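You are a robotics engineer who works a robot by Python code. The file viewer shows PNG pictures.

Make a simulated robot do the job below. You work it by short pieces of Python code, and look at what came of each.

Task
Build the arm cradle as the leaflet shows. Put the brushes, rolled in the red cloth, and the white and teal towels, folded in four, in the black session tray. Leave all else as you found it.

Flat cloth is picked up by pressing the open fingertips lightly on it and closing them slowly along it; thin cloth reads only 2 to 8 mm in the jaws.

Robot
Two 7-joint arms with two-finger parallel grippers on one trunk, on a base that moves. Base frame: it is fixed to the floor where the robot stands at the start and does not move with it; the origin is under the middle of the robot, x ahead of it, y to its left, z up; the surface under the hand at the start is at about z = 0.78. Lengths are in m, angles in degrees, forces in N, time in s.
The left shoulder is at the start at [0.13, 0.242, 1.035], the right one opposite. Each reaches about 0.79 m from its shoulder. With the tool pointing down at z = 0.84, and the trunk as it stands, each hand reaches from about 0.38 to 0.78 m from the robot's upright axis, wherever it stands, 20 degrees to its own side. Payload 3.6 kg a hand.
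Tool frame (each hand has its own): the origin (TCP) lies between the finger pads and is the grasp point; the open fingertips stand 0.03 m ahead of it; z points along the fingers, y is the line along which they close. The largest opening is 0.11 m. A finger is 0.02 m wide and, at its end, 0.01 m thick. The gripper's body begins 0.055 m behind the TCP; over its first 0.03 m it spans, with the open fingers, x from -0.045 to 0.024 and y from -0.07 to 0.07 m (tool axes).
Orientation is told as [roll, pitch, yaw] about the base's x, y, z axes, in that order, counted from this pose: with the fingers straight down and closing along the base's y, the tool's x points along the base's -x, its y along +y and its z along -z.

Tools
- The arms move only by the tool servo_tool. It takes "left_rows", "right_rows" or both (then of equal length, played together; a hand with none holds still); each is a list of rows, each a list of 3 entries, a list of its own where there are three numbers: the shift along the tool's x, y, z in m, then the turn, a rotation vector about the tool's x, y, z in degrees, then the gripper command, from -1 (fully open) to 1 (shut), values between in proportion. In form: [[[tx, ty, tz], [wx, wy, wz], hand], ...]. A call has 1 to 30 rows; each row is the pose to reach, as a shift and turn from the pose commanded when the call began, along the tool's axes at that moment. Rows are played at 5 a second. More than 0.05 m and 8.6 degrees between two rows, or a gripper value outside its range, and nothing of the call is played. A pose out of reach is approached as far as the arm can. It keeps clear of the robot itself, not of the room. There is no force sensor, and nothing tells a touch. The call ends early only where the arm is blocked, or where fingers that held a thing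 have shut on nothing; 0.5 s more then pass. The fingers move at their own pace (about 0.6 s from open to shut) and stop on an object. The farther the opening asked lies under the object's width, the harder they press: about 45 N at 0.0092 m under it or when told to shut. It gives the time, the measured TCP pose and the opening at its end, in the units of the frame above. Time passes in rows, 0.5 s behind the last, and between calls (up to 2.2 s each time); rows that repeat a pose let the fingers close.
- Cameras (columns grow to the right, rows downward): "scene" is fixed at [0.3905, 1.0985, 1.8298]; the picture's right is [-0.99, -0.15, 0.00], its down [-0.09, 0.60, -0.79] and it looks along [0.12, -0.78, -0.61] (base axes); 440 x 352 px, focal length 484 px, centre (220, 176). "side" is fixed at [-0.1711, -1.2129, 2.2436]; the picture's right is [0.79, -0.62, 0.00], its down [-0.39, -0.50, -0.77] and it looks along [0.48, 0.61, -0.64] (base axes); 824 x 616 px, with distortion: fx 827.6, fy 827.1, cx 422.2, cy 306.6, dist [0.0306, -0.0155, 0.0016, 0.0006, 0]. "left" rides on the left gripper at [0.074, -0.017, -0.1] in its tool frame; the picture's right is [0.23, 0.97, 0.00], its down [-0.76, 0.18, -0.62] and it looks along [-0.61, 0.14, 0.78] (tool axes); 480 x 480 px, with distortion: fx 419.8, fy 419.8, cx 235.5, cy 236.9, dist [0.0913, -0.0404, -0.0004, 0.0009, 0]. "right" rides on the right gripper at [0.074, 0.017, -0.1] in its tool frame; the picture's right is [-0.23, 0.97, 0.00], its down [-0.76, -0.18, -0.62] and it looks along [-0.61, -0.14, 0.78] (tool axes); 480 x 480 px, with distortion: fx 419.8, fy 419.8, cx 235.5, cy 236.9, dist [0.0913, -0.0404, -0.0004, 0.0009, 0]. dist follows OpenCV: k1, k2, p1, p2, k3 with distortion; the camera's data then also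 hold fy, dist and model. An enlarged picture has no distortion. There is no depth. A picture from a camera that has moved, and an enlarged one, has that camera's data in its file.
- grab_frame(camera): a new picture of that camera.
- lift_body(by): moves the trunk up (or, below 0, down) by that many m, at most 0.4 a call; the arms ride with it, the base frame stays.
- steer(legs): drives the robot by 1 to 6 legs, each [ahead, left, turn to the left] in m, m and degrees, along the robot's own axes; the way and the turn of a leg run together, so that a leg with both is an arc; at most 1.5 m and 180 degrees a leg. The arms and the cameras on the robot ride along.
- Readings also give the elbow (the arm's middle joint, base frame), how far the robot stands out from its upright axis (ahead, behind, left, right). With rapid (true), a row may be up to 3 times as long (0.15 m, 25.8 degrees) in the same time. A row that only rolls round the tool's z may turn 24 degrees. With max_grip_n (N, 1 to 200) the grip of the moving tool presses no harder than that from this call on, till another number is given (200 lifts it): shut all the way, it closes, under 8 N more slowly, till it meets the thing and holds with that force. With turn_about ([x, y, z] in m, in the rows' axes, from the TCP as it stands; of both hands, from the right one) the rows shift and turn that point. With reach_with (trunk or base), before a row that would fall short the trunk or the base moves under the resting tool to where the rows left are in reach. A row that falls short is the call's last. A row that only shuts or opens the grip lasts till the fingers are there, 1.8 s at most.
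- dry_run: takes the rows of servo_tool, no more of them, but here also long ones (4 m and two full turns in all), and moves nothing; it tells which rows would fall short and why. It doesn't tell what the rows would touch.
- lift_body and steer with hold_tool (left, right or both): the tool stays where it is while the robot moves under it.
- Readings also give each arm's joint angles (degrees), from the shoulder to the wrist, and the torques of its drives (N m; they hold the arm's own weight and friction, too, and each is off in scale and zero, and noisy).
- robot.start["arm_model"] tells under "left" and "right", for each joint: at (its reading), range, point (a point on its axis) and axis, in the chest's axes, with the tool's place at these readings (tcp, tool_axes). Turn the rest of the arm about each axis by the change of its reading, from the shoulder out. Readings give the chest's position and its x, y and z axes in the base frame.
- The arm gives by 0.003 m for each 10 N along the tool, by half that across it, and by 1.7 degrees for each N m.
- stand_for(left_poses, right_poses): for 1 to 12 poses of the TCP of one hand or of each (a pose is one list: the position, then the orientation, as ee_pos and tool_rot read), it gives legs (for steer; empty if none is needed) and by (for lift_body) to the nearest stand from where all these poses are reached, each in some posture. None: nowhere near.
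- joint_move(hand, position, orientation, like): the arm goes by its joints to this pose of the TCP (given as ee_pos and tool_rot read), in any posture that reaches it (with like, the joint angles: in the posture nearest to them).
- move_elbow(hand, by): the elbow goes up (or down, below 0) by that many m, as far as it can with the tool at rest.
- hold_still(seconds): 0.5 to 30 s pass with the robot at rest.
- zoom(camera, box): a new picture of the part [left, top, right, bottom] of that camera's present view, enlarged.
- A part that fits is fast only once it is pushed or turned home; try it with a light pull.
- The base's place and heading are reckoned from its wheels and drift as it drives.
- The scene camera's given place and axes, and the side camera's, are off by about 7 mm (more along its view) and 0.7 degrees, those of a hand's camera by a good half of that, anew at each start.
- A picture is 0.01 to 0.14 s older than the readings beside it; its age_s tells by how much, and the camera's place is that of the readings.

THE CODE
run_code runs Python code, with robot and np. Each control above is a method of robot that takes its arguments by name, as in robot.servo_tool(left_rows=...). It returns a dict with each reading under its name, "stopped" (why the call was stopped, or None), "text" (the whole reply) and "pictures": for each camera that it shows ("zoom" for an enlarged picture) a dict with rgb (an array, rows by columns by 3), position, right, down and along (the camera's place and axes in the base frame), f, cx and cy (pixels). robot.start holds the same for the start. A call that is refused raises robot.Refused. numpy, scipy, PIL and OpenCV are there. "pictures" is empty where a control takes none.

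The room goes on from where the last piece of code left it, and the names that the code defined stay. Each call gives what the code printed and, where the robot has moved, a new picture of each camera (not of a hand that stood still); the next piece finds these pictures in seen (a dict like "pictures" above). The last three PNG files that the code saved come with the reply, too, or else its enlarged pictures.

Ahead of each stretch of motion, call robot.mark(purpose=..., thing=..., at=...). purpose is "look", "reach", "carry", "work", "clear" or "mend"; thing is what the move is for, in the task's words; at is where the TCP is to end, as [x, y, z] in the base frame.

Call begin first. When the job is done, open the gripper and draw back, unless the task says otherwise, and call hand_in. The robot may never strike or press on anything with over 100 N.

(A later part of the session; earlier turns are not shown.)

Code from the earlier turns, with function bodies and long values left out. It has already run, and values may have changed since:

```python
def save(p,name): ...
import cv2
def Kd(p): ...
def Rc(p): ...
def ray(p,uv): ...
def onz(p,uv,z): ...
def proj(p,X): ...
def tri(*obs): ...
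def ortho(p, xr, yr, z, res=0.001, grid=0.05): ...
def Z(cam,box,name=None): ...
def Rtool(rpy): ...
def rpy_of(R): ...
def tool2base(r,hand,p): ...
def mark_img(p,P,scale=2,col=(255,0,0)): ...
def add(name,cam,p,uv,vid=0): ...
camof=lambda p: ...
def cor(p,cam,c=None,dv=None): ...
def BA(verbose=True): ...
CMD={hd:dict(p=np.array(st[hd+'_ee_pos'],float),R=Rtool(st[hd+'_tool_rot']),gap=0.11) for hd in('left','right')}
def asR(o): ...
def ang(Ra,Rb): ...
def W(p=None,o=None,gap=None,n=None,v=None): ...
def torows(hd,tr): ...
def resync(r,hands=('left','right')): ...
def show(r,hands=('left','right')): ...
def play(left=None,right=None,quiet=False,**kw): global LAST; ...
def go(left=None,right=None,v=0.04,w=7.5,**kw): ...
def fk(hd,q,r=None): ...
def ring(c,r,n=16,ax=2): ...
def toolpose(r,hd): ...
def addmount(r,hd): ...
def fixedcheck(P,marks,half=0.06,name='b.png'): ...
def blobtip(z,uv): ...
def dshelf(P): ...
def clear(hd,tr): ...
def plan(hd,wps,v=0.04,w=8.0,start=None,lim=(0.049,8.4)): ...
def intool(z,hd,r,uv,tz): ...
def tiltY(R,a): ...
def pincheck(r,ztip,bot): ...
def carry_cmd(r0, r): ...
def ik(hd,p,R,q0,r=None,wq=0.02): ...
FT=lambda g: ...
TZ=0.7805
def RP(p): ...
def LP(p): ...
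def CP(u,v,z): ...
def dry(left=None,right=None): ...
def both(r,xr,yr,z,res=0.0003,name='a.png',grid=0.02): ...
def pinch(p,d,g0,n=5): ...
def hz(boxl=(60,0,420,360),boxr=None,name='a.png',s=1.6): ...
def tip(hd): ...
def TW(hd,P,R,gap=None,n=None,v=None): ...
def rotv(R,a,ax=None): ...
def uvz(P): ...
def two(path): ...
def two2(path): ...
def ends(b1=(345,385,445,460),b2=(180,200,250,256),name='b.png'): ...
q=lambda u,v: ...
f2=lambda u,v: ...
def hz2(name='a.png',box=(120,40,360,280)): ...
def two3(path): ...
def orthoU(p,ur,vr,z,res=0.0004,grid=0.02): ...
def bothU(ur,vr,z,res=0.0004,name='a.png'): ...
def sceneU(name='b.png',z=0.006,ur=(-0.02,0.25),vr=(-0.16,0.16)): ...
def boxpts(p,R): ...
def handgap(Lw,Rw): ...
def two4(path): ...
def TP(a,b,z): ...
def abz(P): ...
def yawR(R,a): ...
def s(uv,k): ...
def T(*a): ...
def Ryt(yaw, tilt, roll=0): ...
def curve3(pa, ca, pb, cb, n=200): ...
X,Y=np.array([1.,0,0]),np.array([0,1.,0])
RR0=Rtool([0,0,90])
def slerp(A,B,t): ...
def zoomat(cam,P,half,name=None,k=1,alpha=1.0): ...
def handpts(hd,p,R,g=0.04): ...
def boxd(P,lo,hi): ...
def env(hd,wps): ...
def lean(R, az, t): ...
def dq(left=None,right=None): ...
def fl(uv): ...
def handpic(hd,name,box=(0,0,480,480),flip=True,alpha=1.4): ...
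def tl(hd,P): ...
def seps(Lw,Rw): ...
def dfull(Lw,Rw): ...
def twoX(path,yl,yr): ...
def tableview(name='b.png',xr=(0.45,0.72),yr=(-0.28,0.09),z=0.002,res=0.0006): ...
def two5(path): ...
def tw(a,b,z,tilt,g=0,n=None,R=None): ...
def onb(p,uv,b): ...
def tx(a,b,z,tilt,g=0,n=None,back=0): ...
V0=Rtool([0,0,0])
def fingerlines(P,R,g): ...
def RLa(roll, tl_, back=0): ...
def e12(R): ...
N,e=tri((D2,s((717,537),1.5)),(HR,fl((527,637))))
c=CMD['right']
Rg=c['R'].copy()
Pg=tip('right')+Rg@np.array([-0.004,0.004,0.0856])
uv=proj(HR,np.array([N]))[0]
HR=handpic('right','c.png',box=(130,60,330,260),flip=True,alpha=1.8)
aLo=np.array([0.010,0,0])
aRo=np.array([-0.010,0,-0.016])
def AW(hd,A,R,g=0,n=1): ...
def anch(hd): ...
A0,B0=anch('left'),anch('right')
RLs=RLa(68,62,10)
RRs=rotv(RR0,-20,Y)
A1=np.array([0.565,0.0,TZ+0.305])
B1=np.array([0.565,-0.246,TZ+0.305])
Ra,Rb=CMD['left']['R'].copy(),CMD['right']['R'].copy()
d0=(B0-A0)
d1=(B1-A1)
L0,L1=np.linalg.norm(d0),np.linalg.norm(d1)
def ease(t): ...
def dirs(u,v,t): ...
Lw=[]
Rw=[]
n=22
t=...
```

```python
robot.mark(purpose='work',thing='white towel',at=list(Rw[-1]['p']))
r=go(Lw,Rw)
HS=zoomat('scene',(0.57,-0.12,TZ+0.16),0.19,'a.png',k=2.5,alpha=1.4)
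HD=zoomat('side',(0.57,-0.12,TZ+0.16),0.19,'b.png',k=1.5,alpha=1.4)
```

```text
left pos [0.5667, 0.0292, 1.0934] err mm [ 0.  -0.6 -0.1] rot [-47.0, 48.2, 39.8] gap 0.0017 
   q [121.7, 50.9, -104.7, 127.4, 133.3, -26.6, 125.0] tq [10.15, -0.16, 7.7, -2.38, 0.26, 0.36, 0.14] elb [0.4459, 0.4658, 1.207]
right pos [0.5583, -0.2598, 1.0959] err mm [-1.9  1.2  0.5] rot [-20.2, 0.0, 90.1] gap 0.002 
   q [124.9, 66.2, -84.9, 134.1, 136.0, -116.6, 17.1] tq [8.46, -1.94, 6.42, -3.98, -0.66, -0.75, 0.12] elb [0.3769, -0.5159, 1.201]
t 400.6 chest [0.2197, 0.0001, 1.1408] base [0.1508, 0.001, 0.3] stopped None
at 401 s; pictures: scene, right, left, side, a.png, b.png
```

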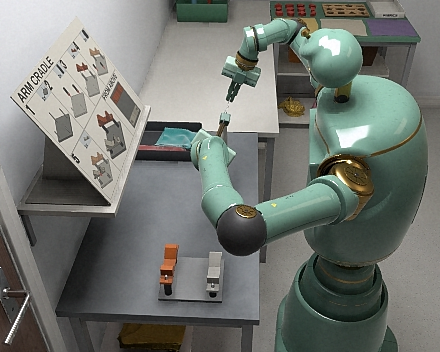

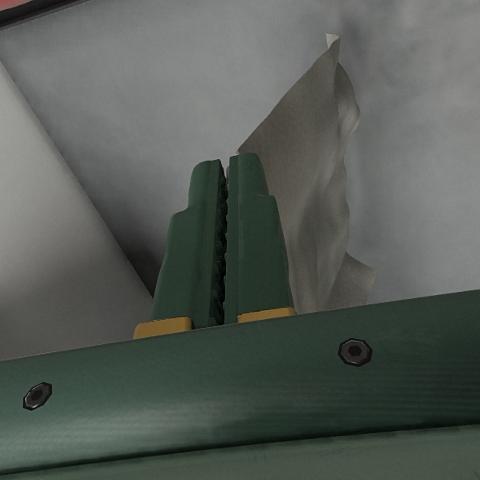

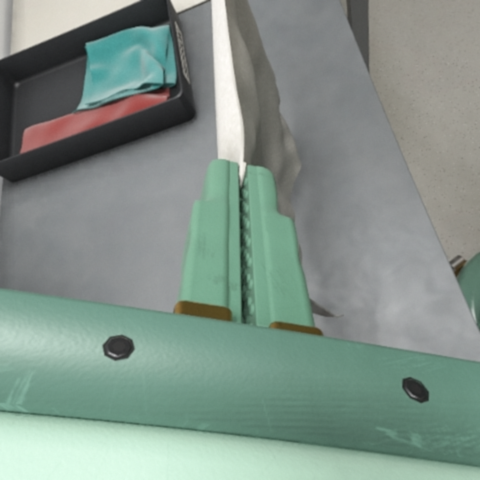

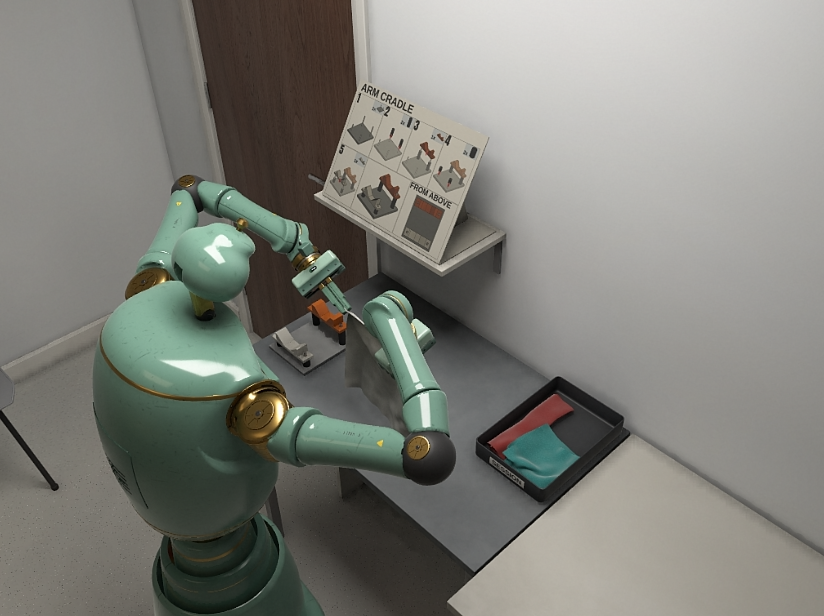

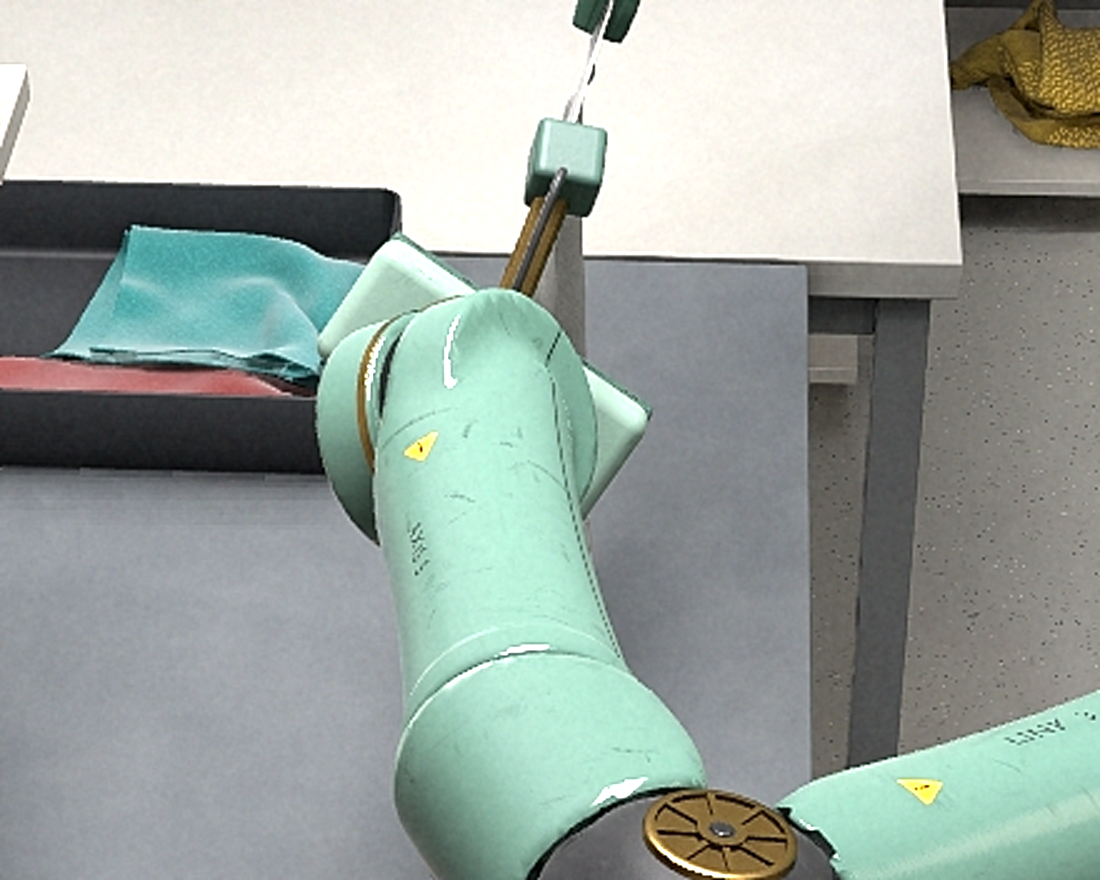

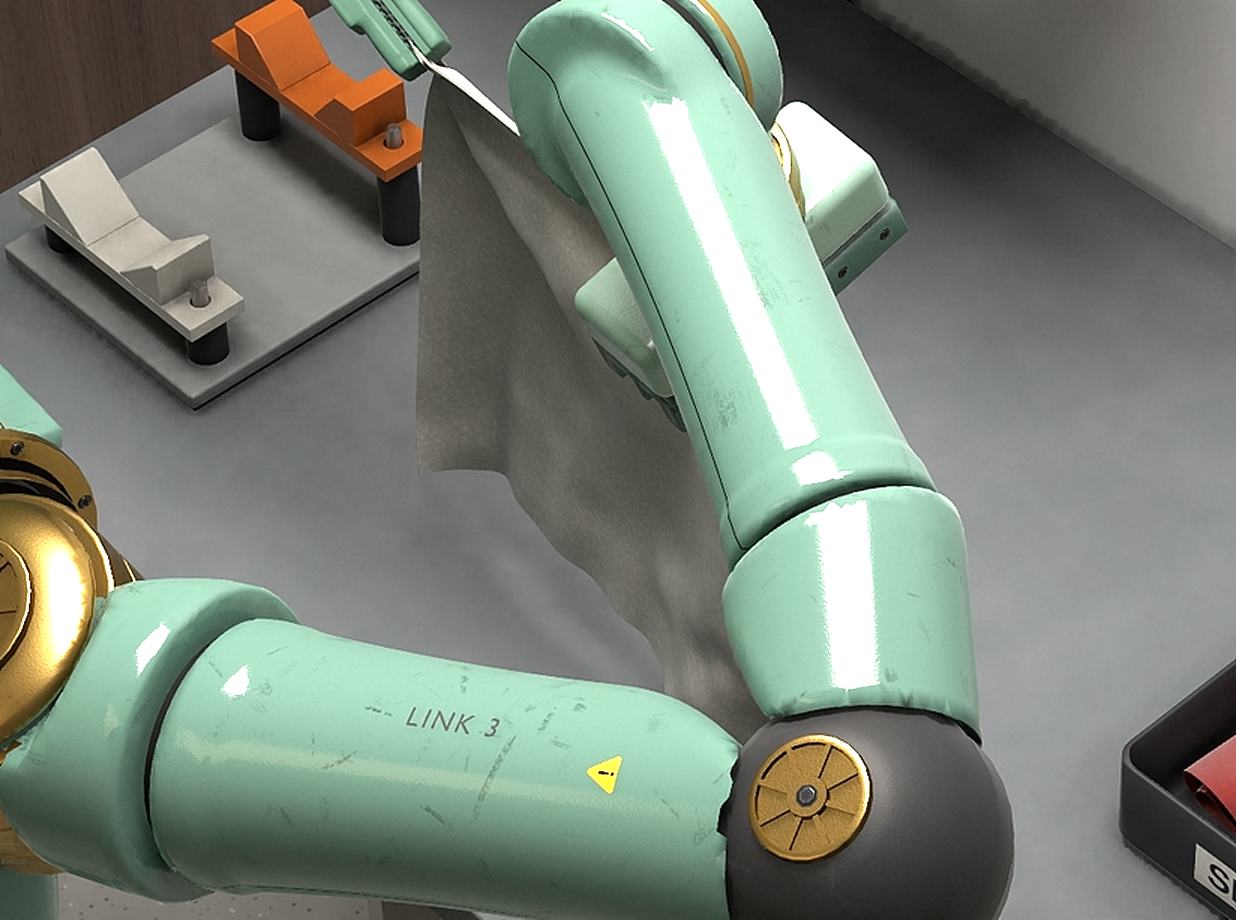

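```python
def both(path):
    L=[];R_=[]
    for x,z,Rl,a,n in path:
        L.append(AW('left',[x,0.0,TZ+z],Rl,0,n));R_.append(AW('right',[x,-0.246,TZ+z],rotv(RR0,a,Y),0,n))
    return L,R_
Lw,Rw=both([(0.572,0.275,RLs,-19,2),(0.66,0.195,RLa(72,60,5),-8,5),(0.748,0.118,RLa(72,56,0),0,5)])
t=dfull(Lw,Rw);print(t[:500]);o=env('left',Lw);o2=env('right',Rw);print(o.round(3)[:,[0,3]].T)
assert 'every row' in t and o.min()>0.025 and o2.min()>0.025
robot.mark(purpose='work',thing='white towel',at=list(Rw[-1]['p']))
r=go(Lw,Rw)
S_,D_=tableview('a.png',xr=(0.50,0.80),yr=(-0.31,0.06))
HS=zoomat('scene',(0.66,-0.12,TZ+0.04),0.16,'b.png',k=2.5,alpha=1.4)
HD=zoomat('side',(0.66,-0.12,TZ+0.04),0.16,'c.png',k=1.5,alpha=1.4)
```

```text
every row is in reach
left min cradle 0.035 table 0.100 tray 0.296 shelf 0.029
right min cradle 0.382 table 0.102 tray 0.057 shelf 0.130
[[0.167 0.153 0.14  0.127 0.114 0.101 0.09  0.079 0.068 0.057 0.046 0.035]
 [0.108 0.104 0.089 0.079 0.073 0.063 0.046 0.037 0.029 0.029 0.037 0.047]]
left pos [0.7497, 0.028, 0.9084] err mm [-0.4 -1.2 -0.5] rot [-25.2, 52.2, 59.2] gap 0.0017 
   q [84.9, 26.8, -85.3, 68.8, 145.9, -59.8, 107.2] tq [16.63, 2.39, 7.09, -0.14, 0.29, 0.25, 0.19] elb [0.5189, 0.3561, 1.059]
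right pos [0.746, -0.2599, 0.9099] err mm [-2.   1.1  0.7] rot [-0.1, 0.1, 90.3] gap 0.002 
   q [96.9, 38.4, -90.0, 76.2, 120.4, -104.9, -19.5] tq [15.26, 3.16, 7.88, -1.31, -0.72, -0.48, 0.15] elb [0.4999, -0.413, 1.1181]
t 405.6 chest [0.2196, -0.0002, 1.141] base [0.1508, 0.001, 0.3] stopped None
at 406 s; pictures: scene, right, left, side, a.png, b.png, c.png
```

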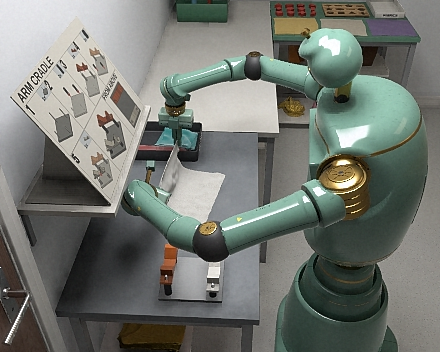

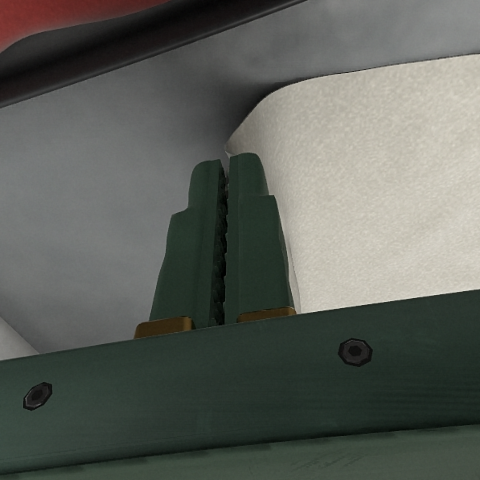

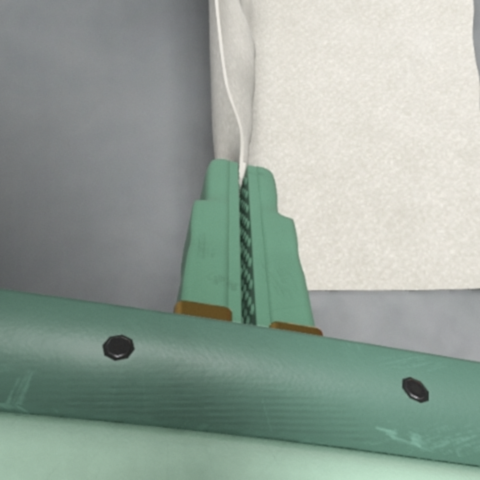

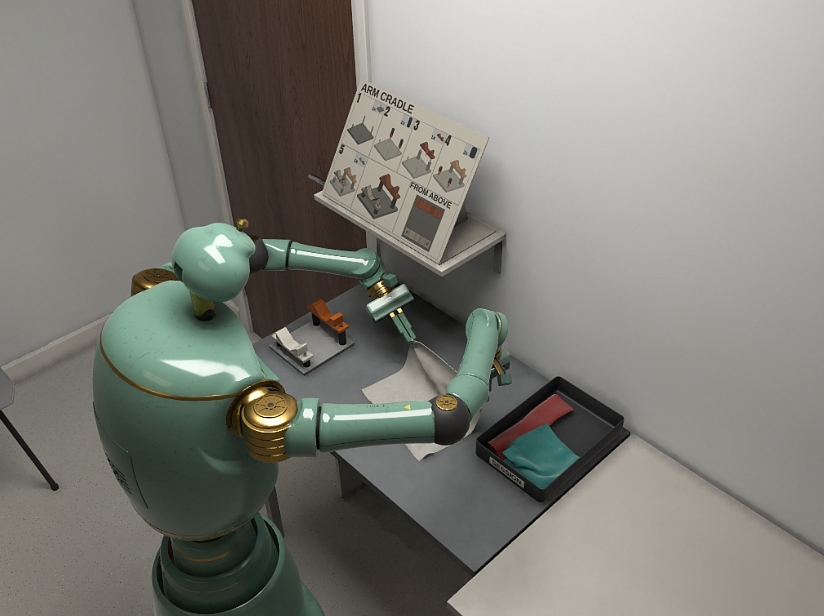

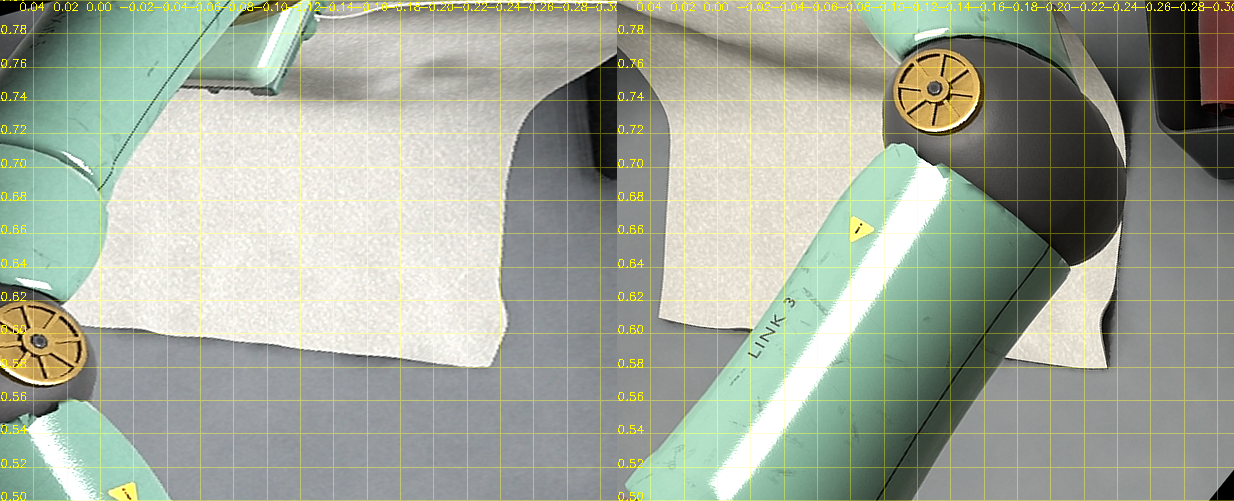

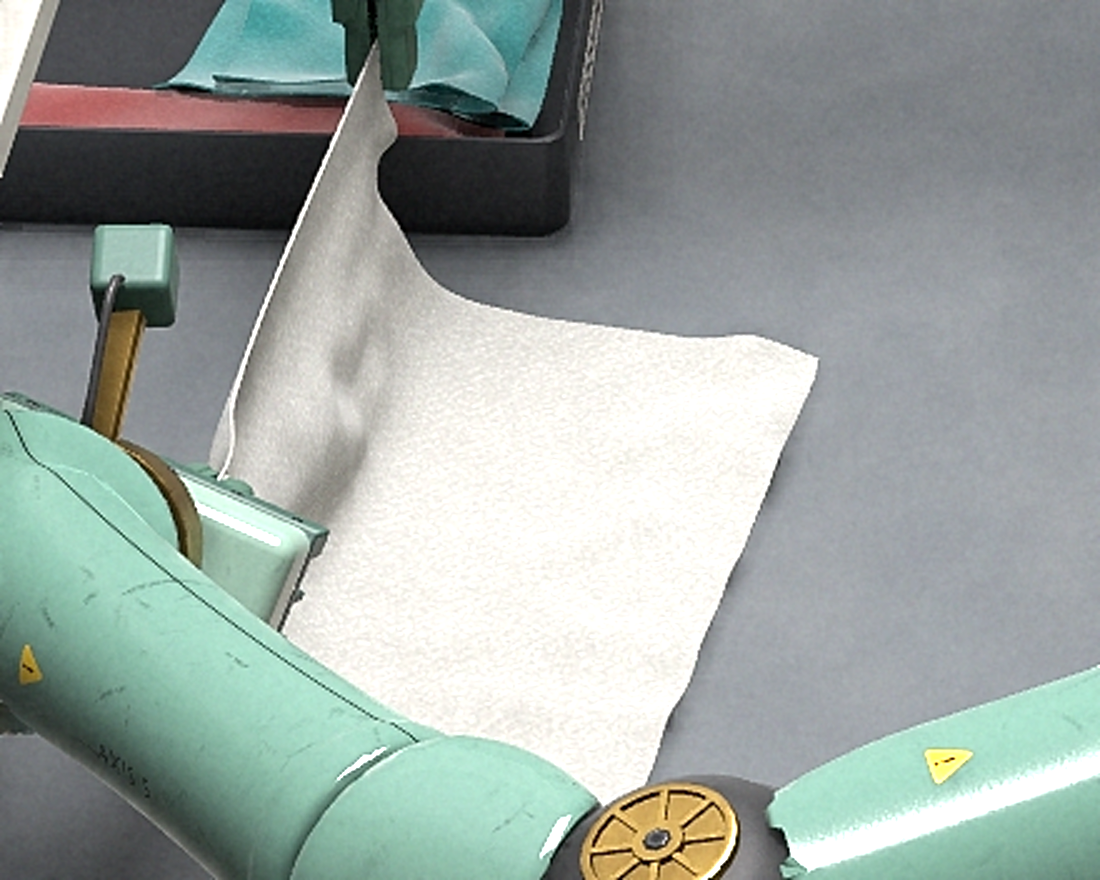

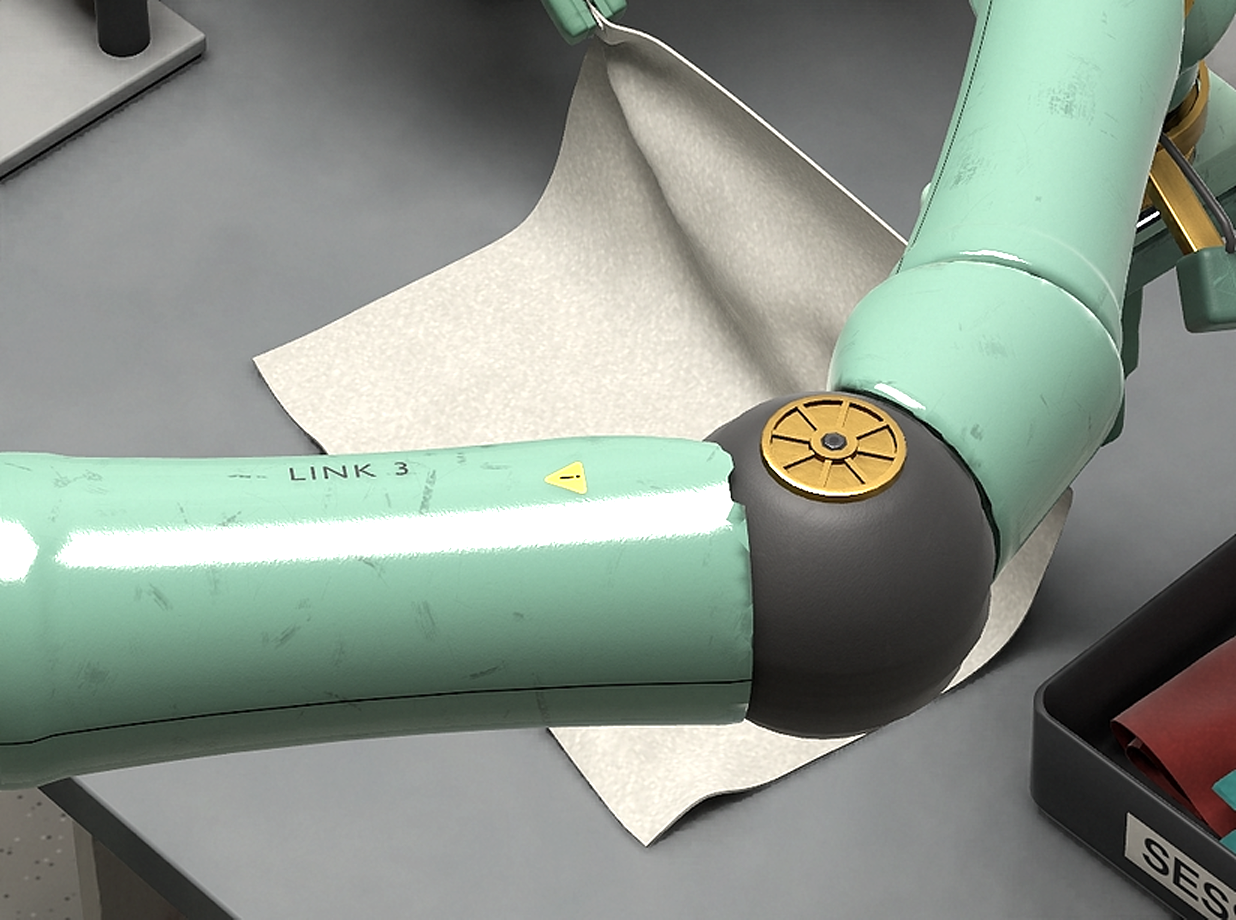

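```python
Fc=onz(HD,s((253,358),1.5),TZ+0.002);Bc=onz(HD,s((647,846),1.5),TZ+0.002);Bc2=onz(HS,s((818,358),2.5),TZ+0.002);print(Fc,Bc,Bc2,np.linalg.norm(Fc-Bc))
Bc=(Bc+Bc2)/2;Fc[2]=Bc[2]=TZ
wl=(Fc-Bc)/np.linalg.norm(Fc-Bc);wf=np.array([wl[1],-wl[0],0]);hd_=np.degrees(np.arctan2(wf[1],wf[0]));print(hd_)
RLf=lean(yawR(V0,hd_-17),hd_+73,25);RRf=rotv(yawR(RR0,hd_),-32,wl)
Ra,Rb=CMD['left']['R'].copy(),CMD['right']['R'].copy()
A0,B0=anch('left'),anch('right')
def loc(P,O): return np.array([(P-O)@wf,(P-O)@wl,P[2]-TZ])
kl=np.array([loc(A0,Fc),[0.112,-0.019,0.118],[0.070,-0.016,0.096],[0.031,-0.012,0.056],[0.0,-0.009,0.014]])
kr=np.array([loc(B0,Bc),[0.126,0.008,0.122],[0.077,0.010,0.102],[0.036,0.011,0.064],[0.009,0.012,0.028]])
from scipy.interpolate import CubicSpline
cl,cr=CubicSpline(np.linspace(0,1,5),kl),CubicSpline(np.linspace(0,1,5),kr)
Lw=[];Rw=[];n=18
for k in range(1,n+1):
    t=k/n;u=min(1,t/0.85);a,b=cl(t),cr(t)
    Lw.append(AW('left',Fc+a[0]*wf+a[1]*wl+[0,0,a[2]],slerp(Ra,RLf,u)));Rw.append(AW('right',Bc+b[0]*wf+b[1]*wl+[0,0,b[2]],slerp(Rb,RRf,u)))
print(len(plan('left',Lw)),len(plan('right',Rw)),ang(Ra,RLf))
t=dfull(Lw,Rw);print(t[:500]);o=env('left',Lw);o2=env('right',Rw);print(o.round(3)[:,[0,3]].T,handgap(Lw,Rw).min())
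```

```text
[0.60994854 0.03492181 0.7825    ] [ 0.5797751  -0.23437551  0.7825    ] [ 0.58028142 -0.23366922  0.7825    ] 0.2709824411958152
-6.348103798987707
18 18 95.39752121393245
every row is in reach
left min cradle 0.023 table 0.010 tray 0.287 shelf 0.023
right min cradle 0.336 table 0.009 tray 0.061 shelf 0.132
[[0.036 0.038 0.041 0.044 0.044 0.045 0.046 0.044 0.043 0.043 0.043 0.041
  0.039 0.037 0.035 0.03  0.027 0.023]
 [0.041 0.036 0.031 0.028 0.025 0.023 0.023 0.024 0.027 0.031 0.039 0.046
  0.057 0.065 0.077 0.088 0.099 0.109]] 0.176
at 406 s; pictures: scene, side
```

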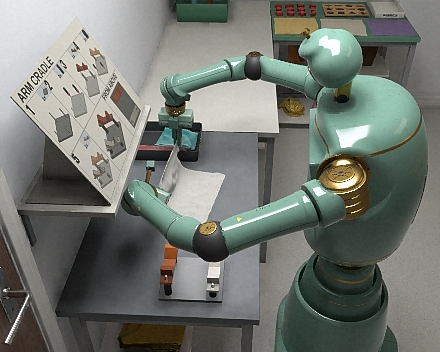

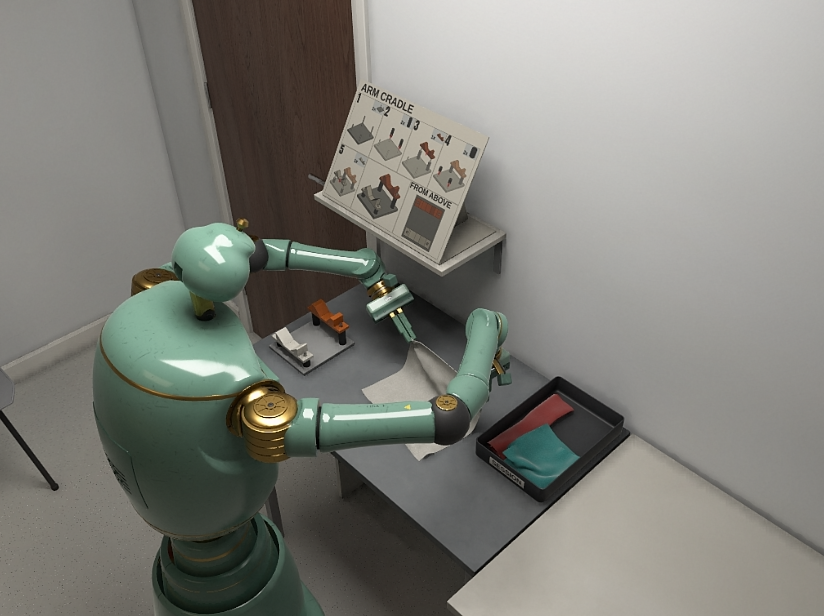

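```python
assert 'every row' in t
robot.mark(purpose='work',thing='white towel',at=list(Rw[-1]['p']))
r=go(Lw,Rw)
S_,D_=tableview('a.png',xr=(0.52,0.80),yr=(-0.29,0.08))
HL=handpic('left','b.png',flip=True,alpha=1.0)
HR=handpic('right','c.png',flip=True,alpha=1.0)
```

```text
left pos [0.6222, 0.0324, 0.8228] err mm [ 0.  -0.3 -0.4] rot [-25.0, 0.3, -23.5] gap 0.0017 
   q [79.0, 26.5, -85.4, 91.8, 113.4, -82.1, 61.1] tq [14.35, 0.26, 7.63, 1.09, 0.25, -0.09, 0.02] elb [0.5098, 0.355, 1.0289]
right pos [0.5802, -0.2363, 0.8174] err mm [-1.6  0.9  0.3] rot [-32.1, -0.2, 83.9] gap 0.002 
   q [77.5, 59.1, -101.0, 134.1, 53.1, -91.6, 30.9] tq [8.79, 4.38, 6.66, 1.19, -0.62, -0.51, 0.06] elb [0.4059, -0.4949, 1.058]
t 409.9 chest [0.2199, -0.0001, 1.1404] base [0.1508, 0.001, 0.3] stopped None
at 410 s; pictures: scene, right, left, side, a.png, b.png, c.png
```

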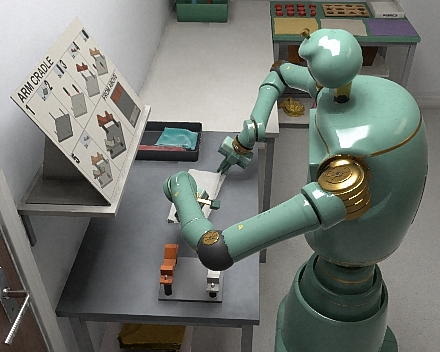

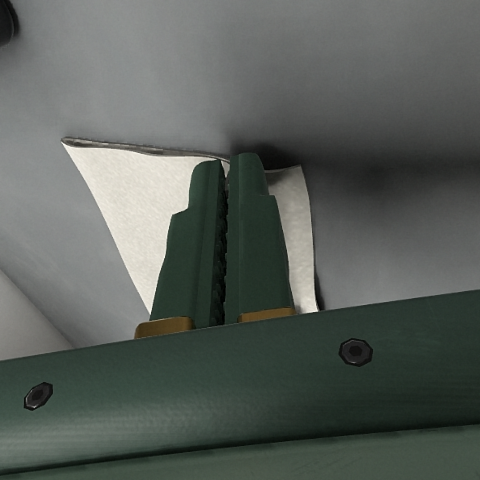

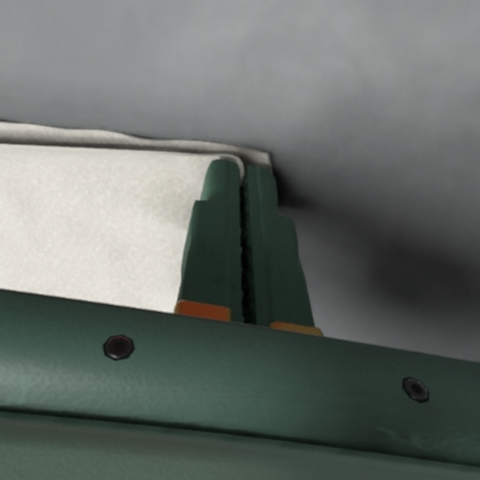

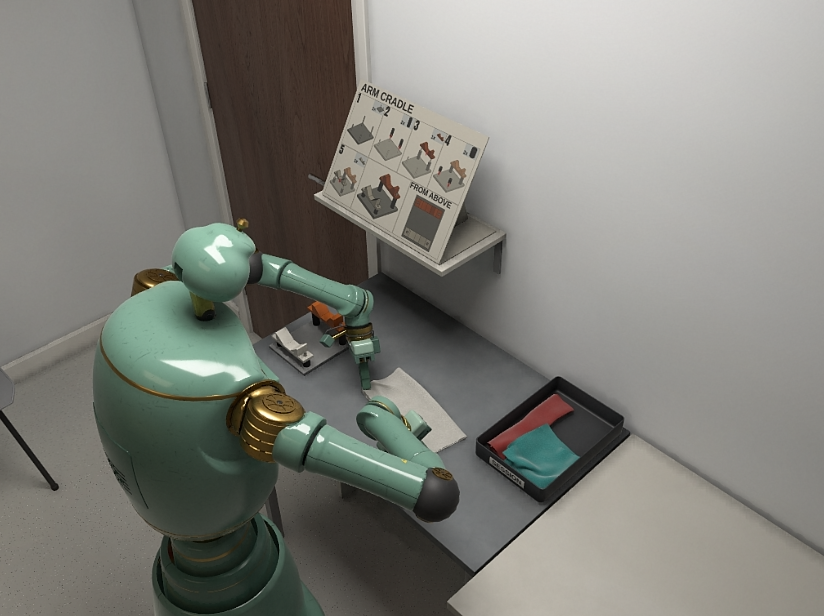

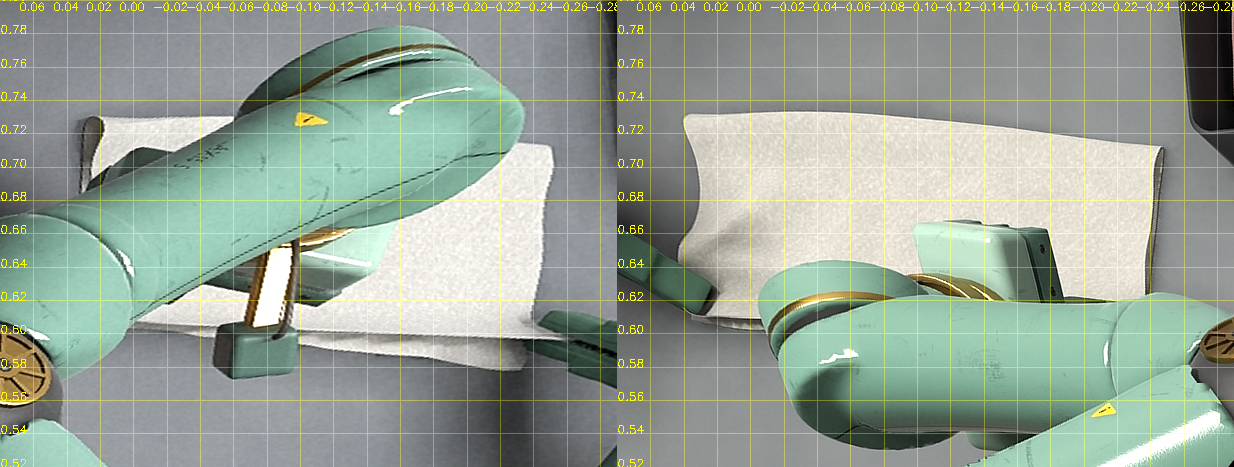

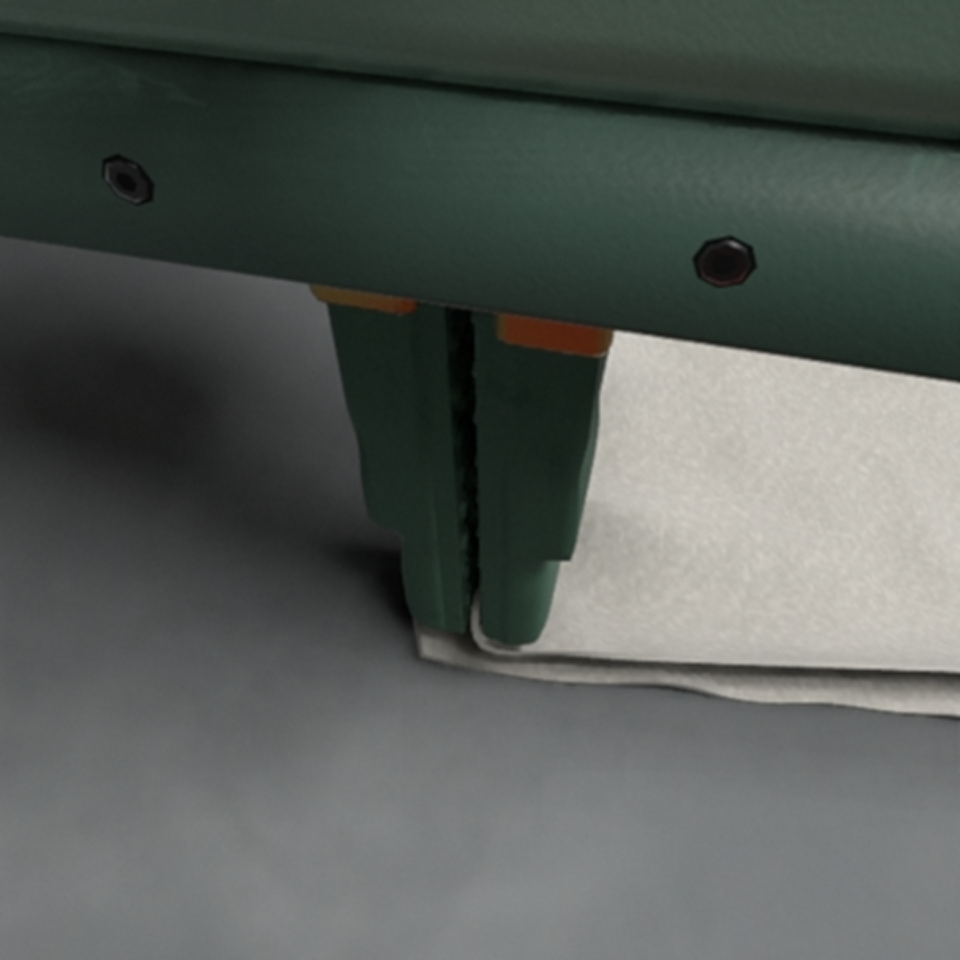

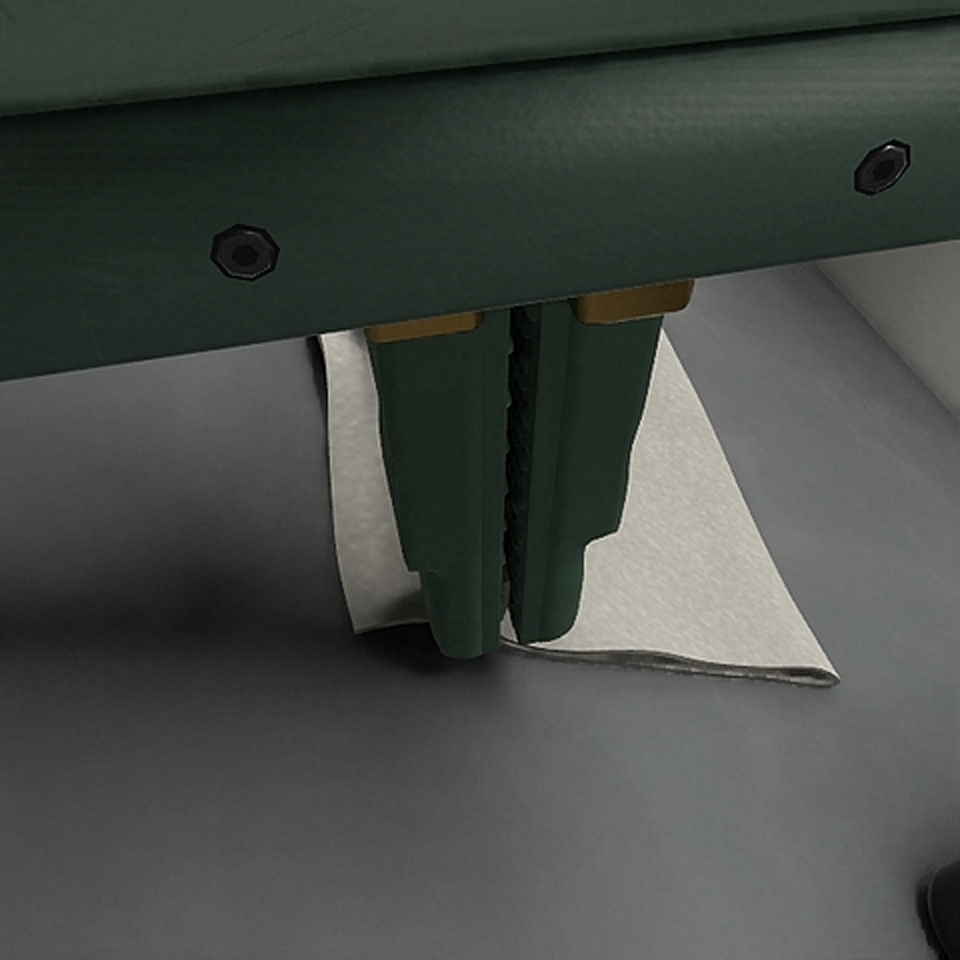

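```python
tL,tR=tip('left'),tip('right');Rl,Rr=CMD['left']['R'].copy(),CMD['right']['R'].copy()
up=np.array([0,0,1.]);dl=np.array([np.cos(np.radians(hd_+73)),np.sin(np.radians(hd_+73)),0])
Lw=[TW('left',tL+0.005*wf-0.002*up,Rl,0,1),TW('left',tL+0.005*wf-0.004*Rl[:,1]-0.002*up,Rl,0.018,3),TW('left',tL+0.005*wf+0.012*up+0.002*dl,slerp(Rl,yawR(V0,hd_-17),0.2),0.022,2),TW('left',tL+0.07*up+0.01*dl,slerp(Rl,yawR(V0,hd_-17),0.7),0.03,3)]
Rw=[TW('right',tR-0.001*wf,Rr,0,1),TW('right',tR-0.001*wf-0.007*Rr[:,1],Rr,0.016,3),TW('right',tR-0.02*wf+0.009*up,Rr,0.02,2),TW('right',tR-0.018*wf+0.065*up,rotv(Rr,14,wl),0.035,3)]
t=dfull(Lw,Rw);print(t[:300]);o=env('left',Lw);o2=env('right',Rw)
assert 'every row' in t and o[:,0].min()>0.018
robot.mark(purpose='clear',thing='white towel',at=list(Rw[-1]['p']))
r=go(Lw,Rw)
S_,D_=tableview('a.png',xr=(0.52,0.80),yr=(-0.29,0.08))
HL=handpic('left','b.png',flip=True,alpha=1.0)
HR=handpic('right','c.png',flip=True,alpha=1.0)
```

```text
every row is in reach
left min cradle 0.022 table 0.006 tray 0.283 shelf 0.075
right min cradle 0.336 table 0.009 tray 0.089 shelf 0.226
left pos [0.623, 0.0338, 0.8957] err mm [ 0.4  0.  -0. ] rot [-7.5, 0.0, -23.2] gap 0.0307 
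   q [95.6, 21.7, -92.6, 98.1, 117.9, -96.0, 82.1] tq [14.19, -0.74, 8.36, -0.46, 0.22, 0.04, 0.07] elb [0.5381, 0.33, 1.1071]
right pos [0.5694, -0.2353, 0.8855] err mm [-1.1  0.7  0.3] rot [-18.3, 0.0, 83.8] gap 0.0348 
   q [90.3, 60.7, -94.3, 135.9, 88.5, -98.9, 24.8] tq [9.24, 1.39, 7.0, 0.18, -0.57, -0.2, 0.13] elb [0.413, -0.5001, 1.1019]
t 412.4 chest [0.22, -0.0001, 1.1404] base [0.1508, 0.001, 0.3] stopped None
at 412 s; pictures: scene, right, left, side, a.png, b.png, c.png
```

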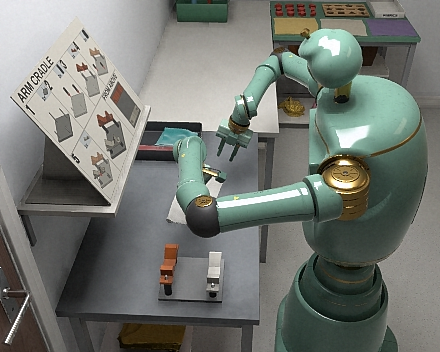

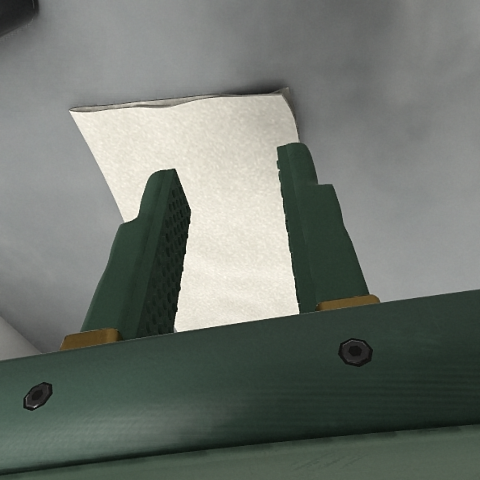

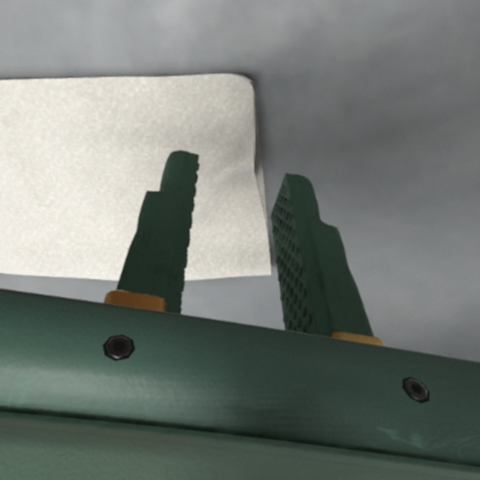

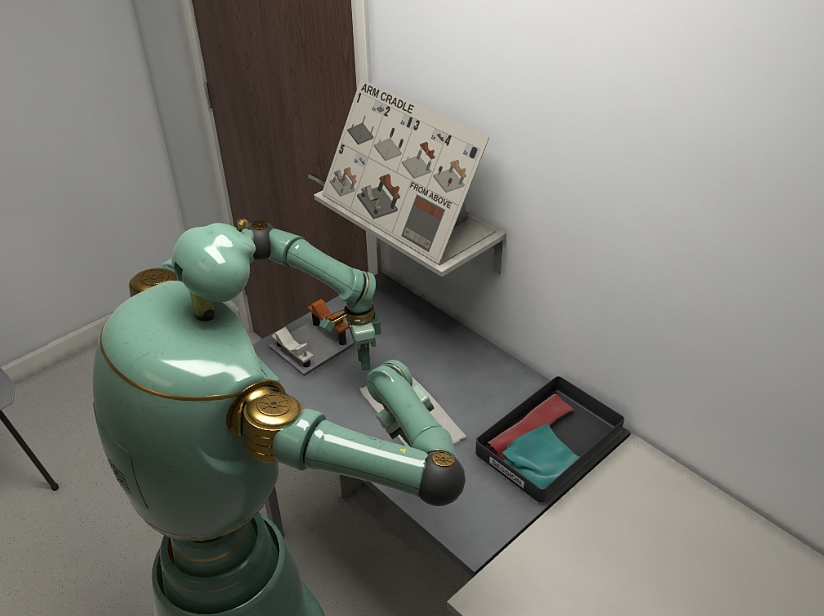

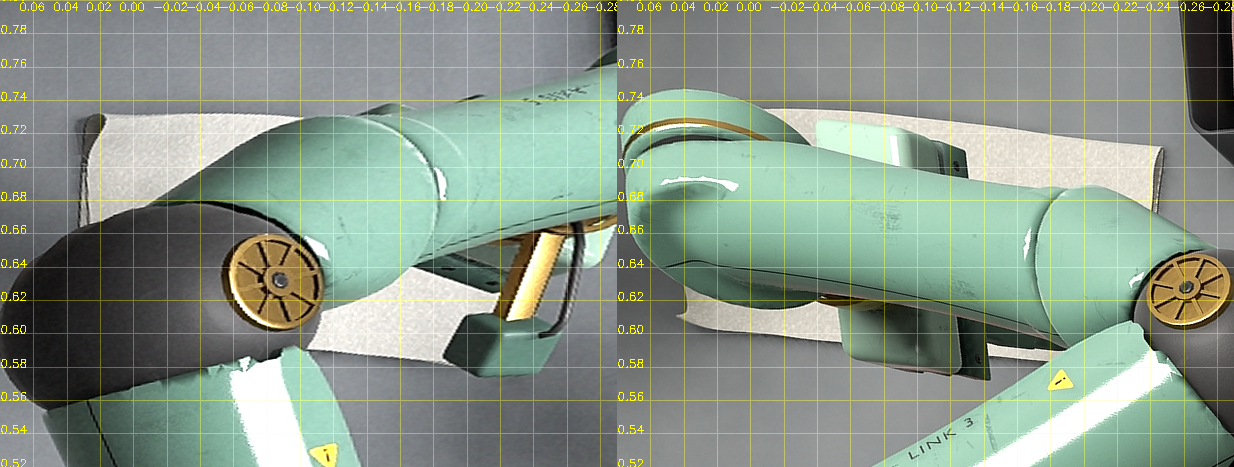

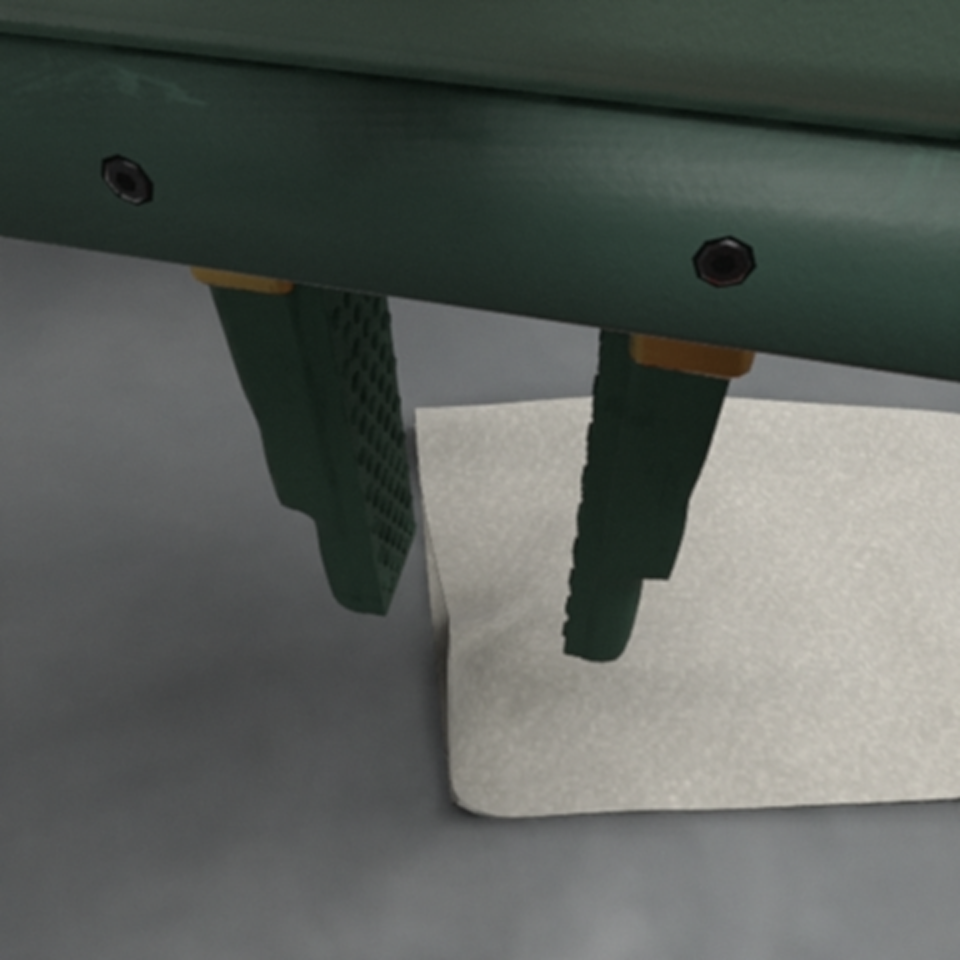

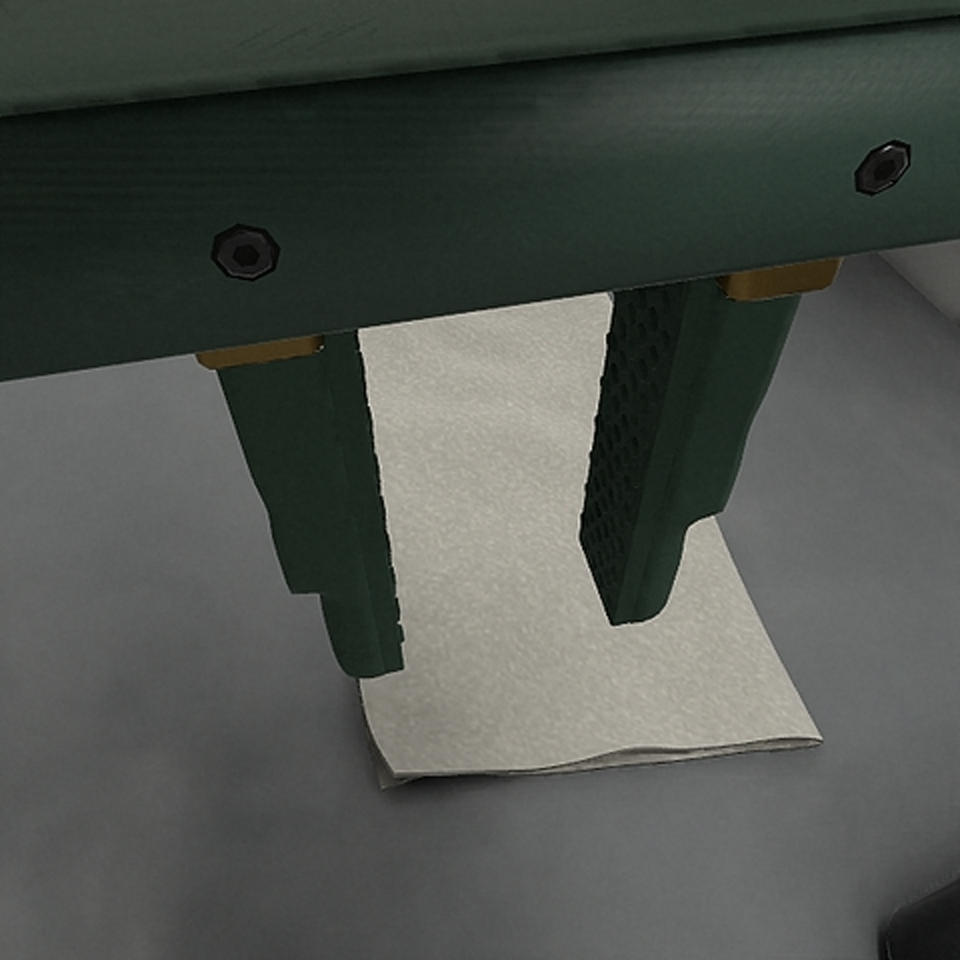

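```python
a=Z('scene',[180,100,440,352]);save(cv2.convertScaleAbs(cv2.resize(a['rgb'],None,fx=2.5,fy=2.5,interpolation=cv2.INTER_CUBIC),alpha=1.5),'a.png');a=cor(a,'scene')
b=Z('side',[130,330,600,616]);save(cv2.convertScaleAbs(cv2.resize(b['rgb'],None,fx=1.5,fy=1.5,interpolation=cv2.INTER_CUBIC),alpha=1.7),'b.png');b=cor(b,'side')
print(robot.start['text'][:1200])
def pose(w): return list(np.round(w['p'],4))+list(np.round(rpy_of(w['o']),1))
ps=[TW('right',[0.657,-0.105,TZ],yawR(V0,-6)),tx(0.07,0.13,0.17,0),tx(0.07,-0.064,0.026,-8,back=3)]
print([pose(w) for w in ps])
print(robot.stand_for(right_poses=[pose(w) for w in ps])['text'])
```

```text
time: 0.0
left_ee_pos: [0.4246, 0.3114, 1.0047]
left_tool_rot: [-0.3, -0.2, 0.2]
left_finger_gap: 0.1099
left_joint angles: [162.4, 66.8, -120.3, 122.2, 158.4, -119.8, 92.5]
left_joint torques: [7.66, -6.76, 6.81, -3.04, 0.08, -0.01, 0.12]
left_elbow: [0.2259, 0.519, 1.1449]
right_ee_pos: [0.443, -0.116, 1.007]
right_tool_rot: [0.0, -0.2, -0.2]
right_finger_gap: 0.1099
right_joint angles: [140.9, 34.3, -96.3, 114.6, -95.9, 110.0, -136.5]
right_joint torques: [11.12, -0.24, 7.36, -3.85, -0.18, -0.02, 0.1]
right_elbow: [0.361, -0.3938, 1.1811]
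trunk travel left (down, up): [-0.154, 0.609]
robot x, y, heading: [0.0004, 0.0001, 0.1]
stands out: [0.5, 0.27, 0.59, 0.46]
chest position: [0.1115, 0.0, 1.0403]
chest axes: [[0.9513, 0.0, -0.3084], [0.0, 1.0, -0.0001], [0.3084, 0.0001, 0.9513]]
[[np.float64(0.657), np.float64(-0.11), np.float64(0.8072), np.float64(0.0), np.float64(0.0), np.float64(-6.0)], [np.float64(0.9055), np.float64(-0.25), np.float64(0.9772), np.float64(0.0), np.float64(0.0), np.float64(5.4)], [np.float64(0.9225), np.float64(-0.4474), np.float64(0.8329), np.float64(8.0), np.float64(-3.0), np.float64(5.0)]]
legs: [[0.225, -0.15, 0.0]]
by: 0.0
at 412 s; pictures: scene, side, a.png, b.png
```

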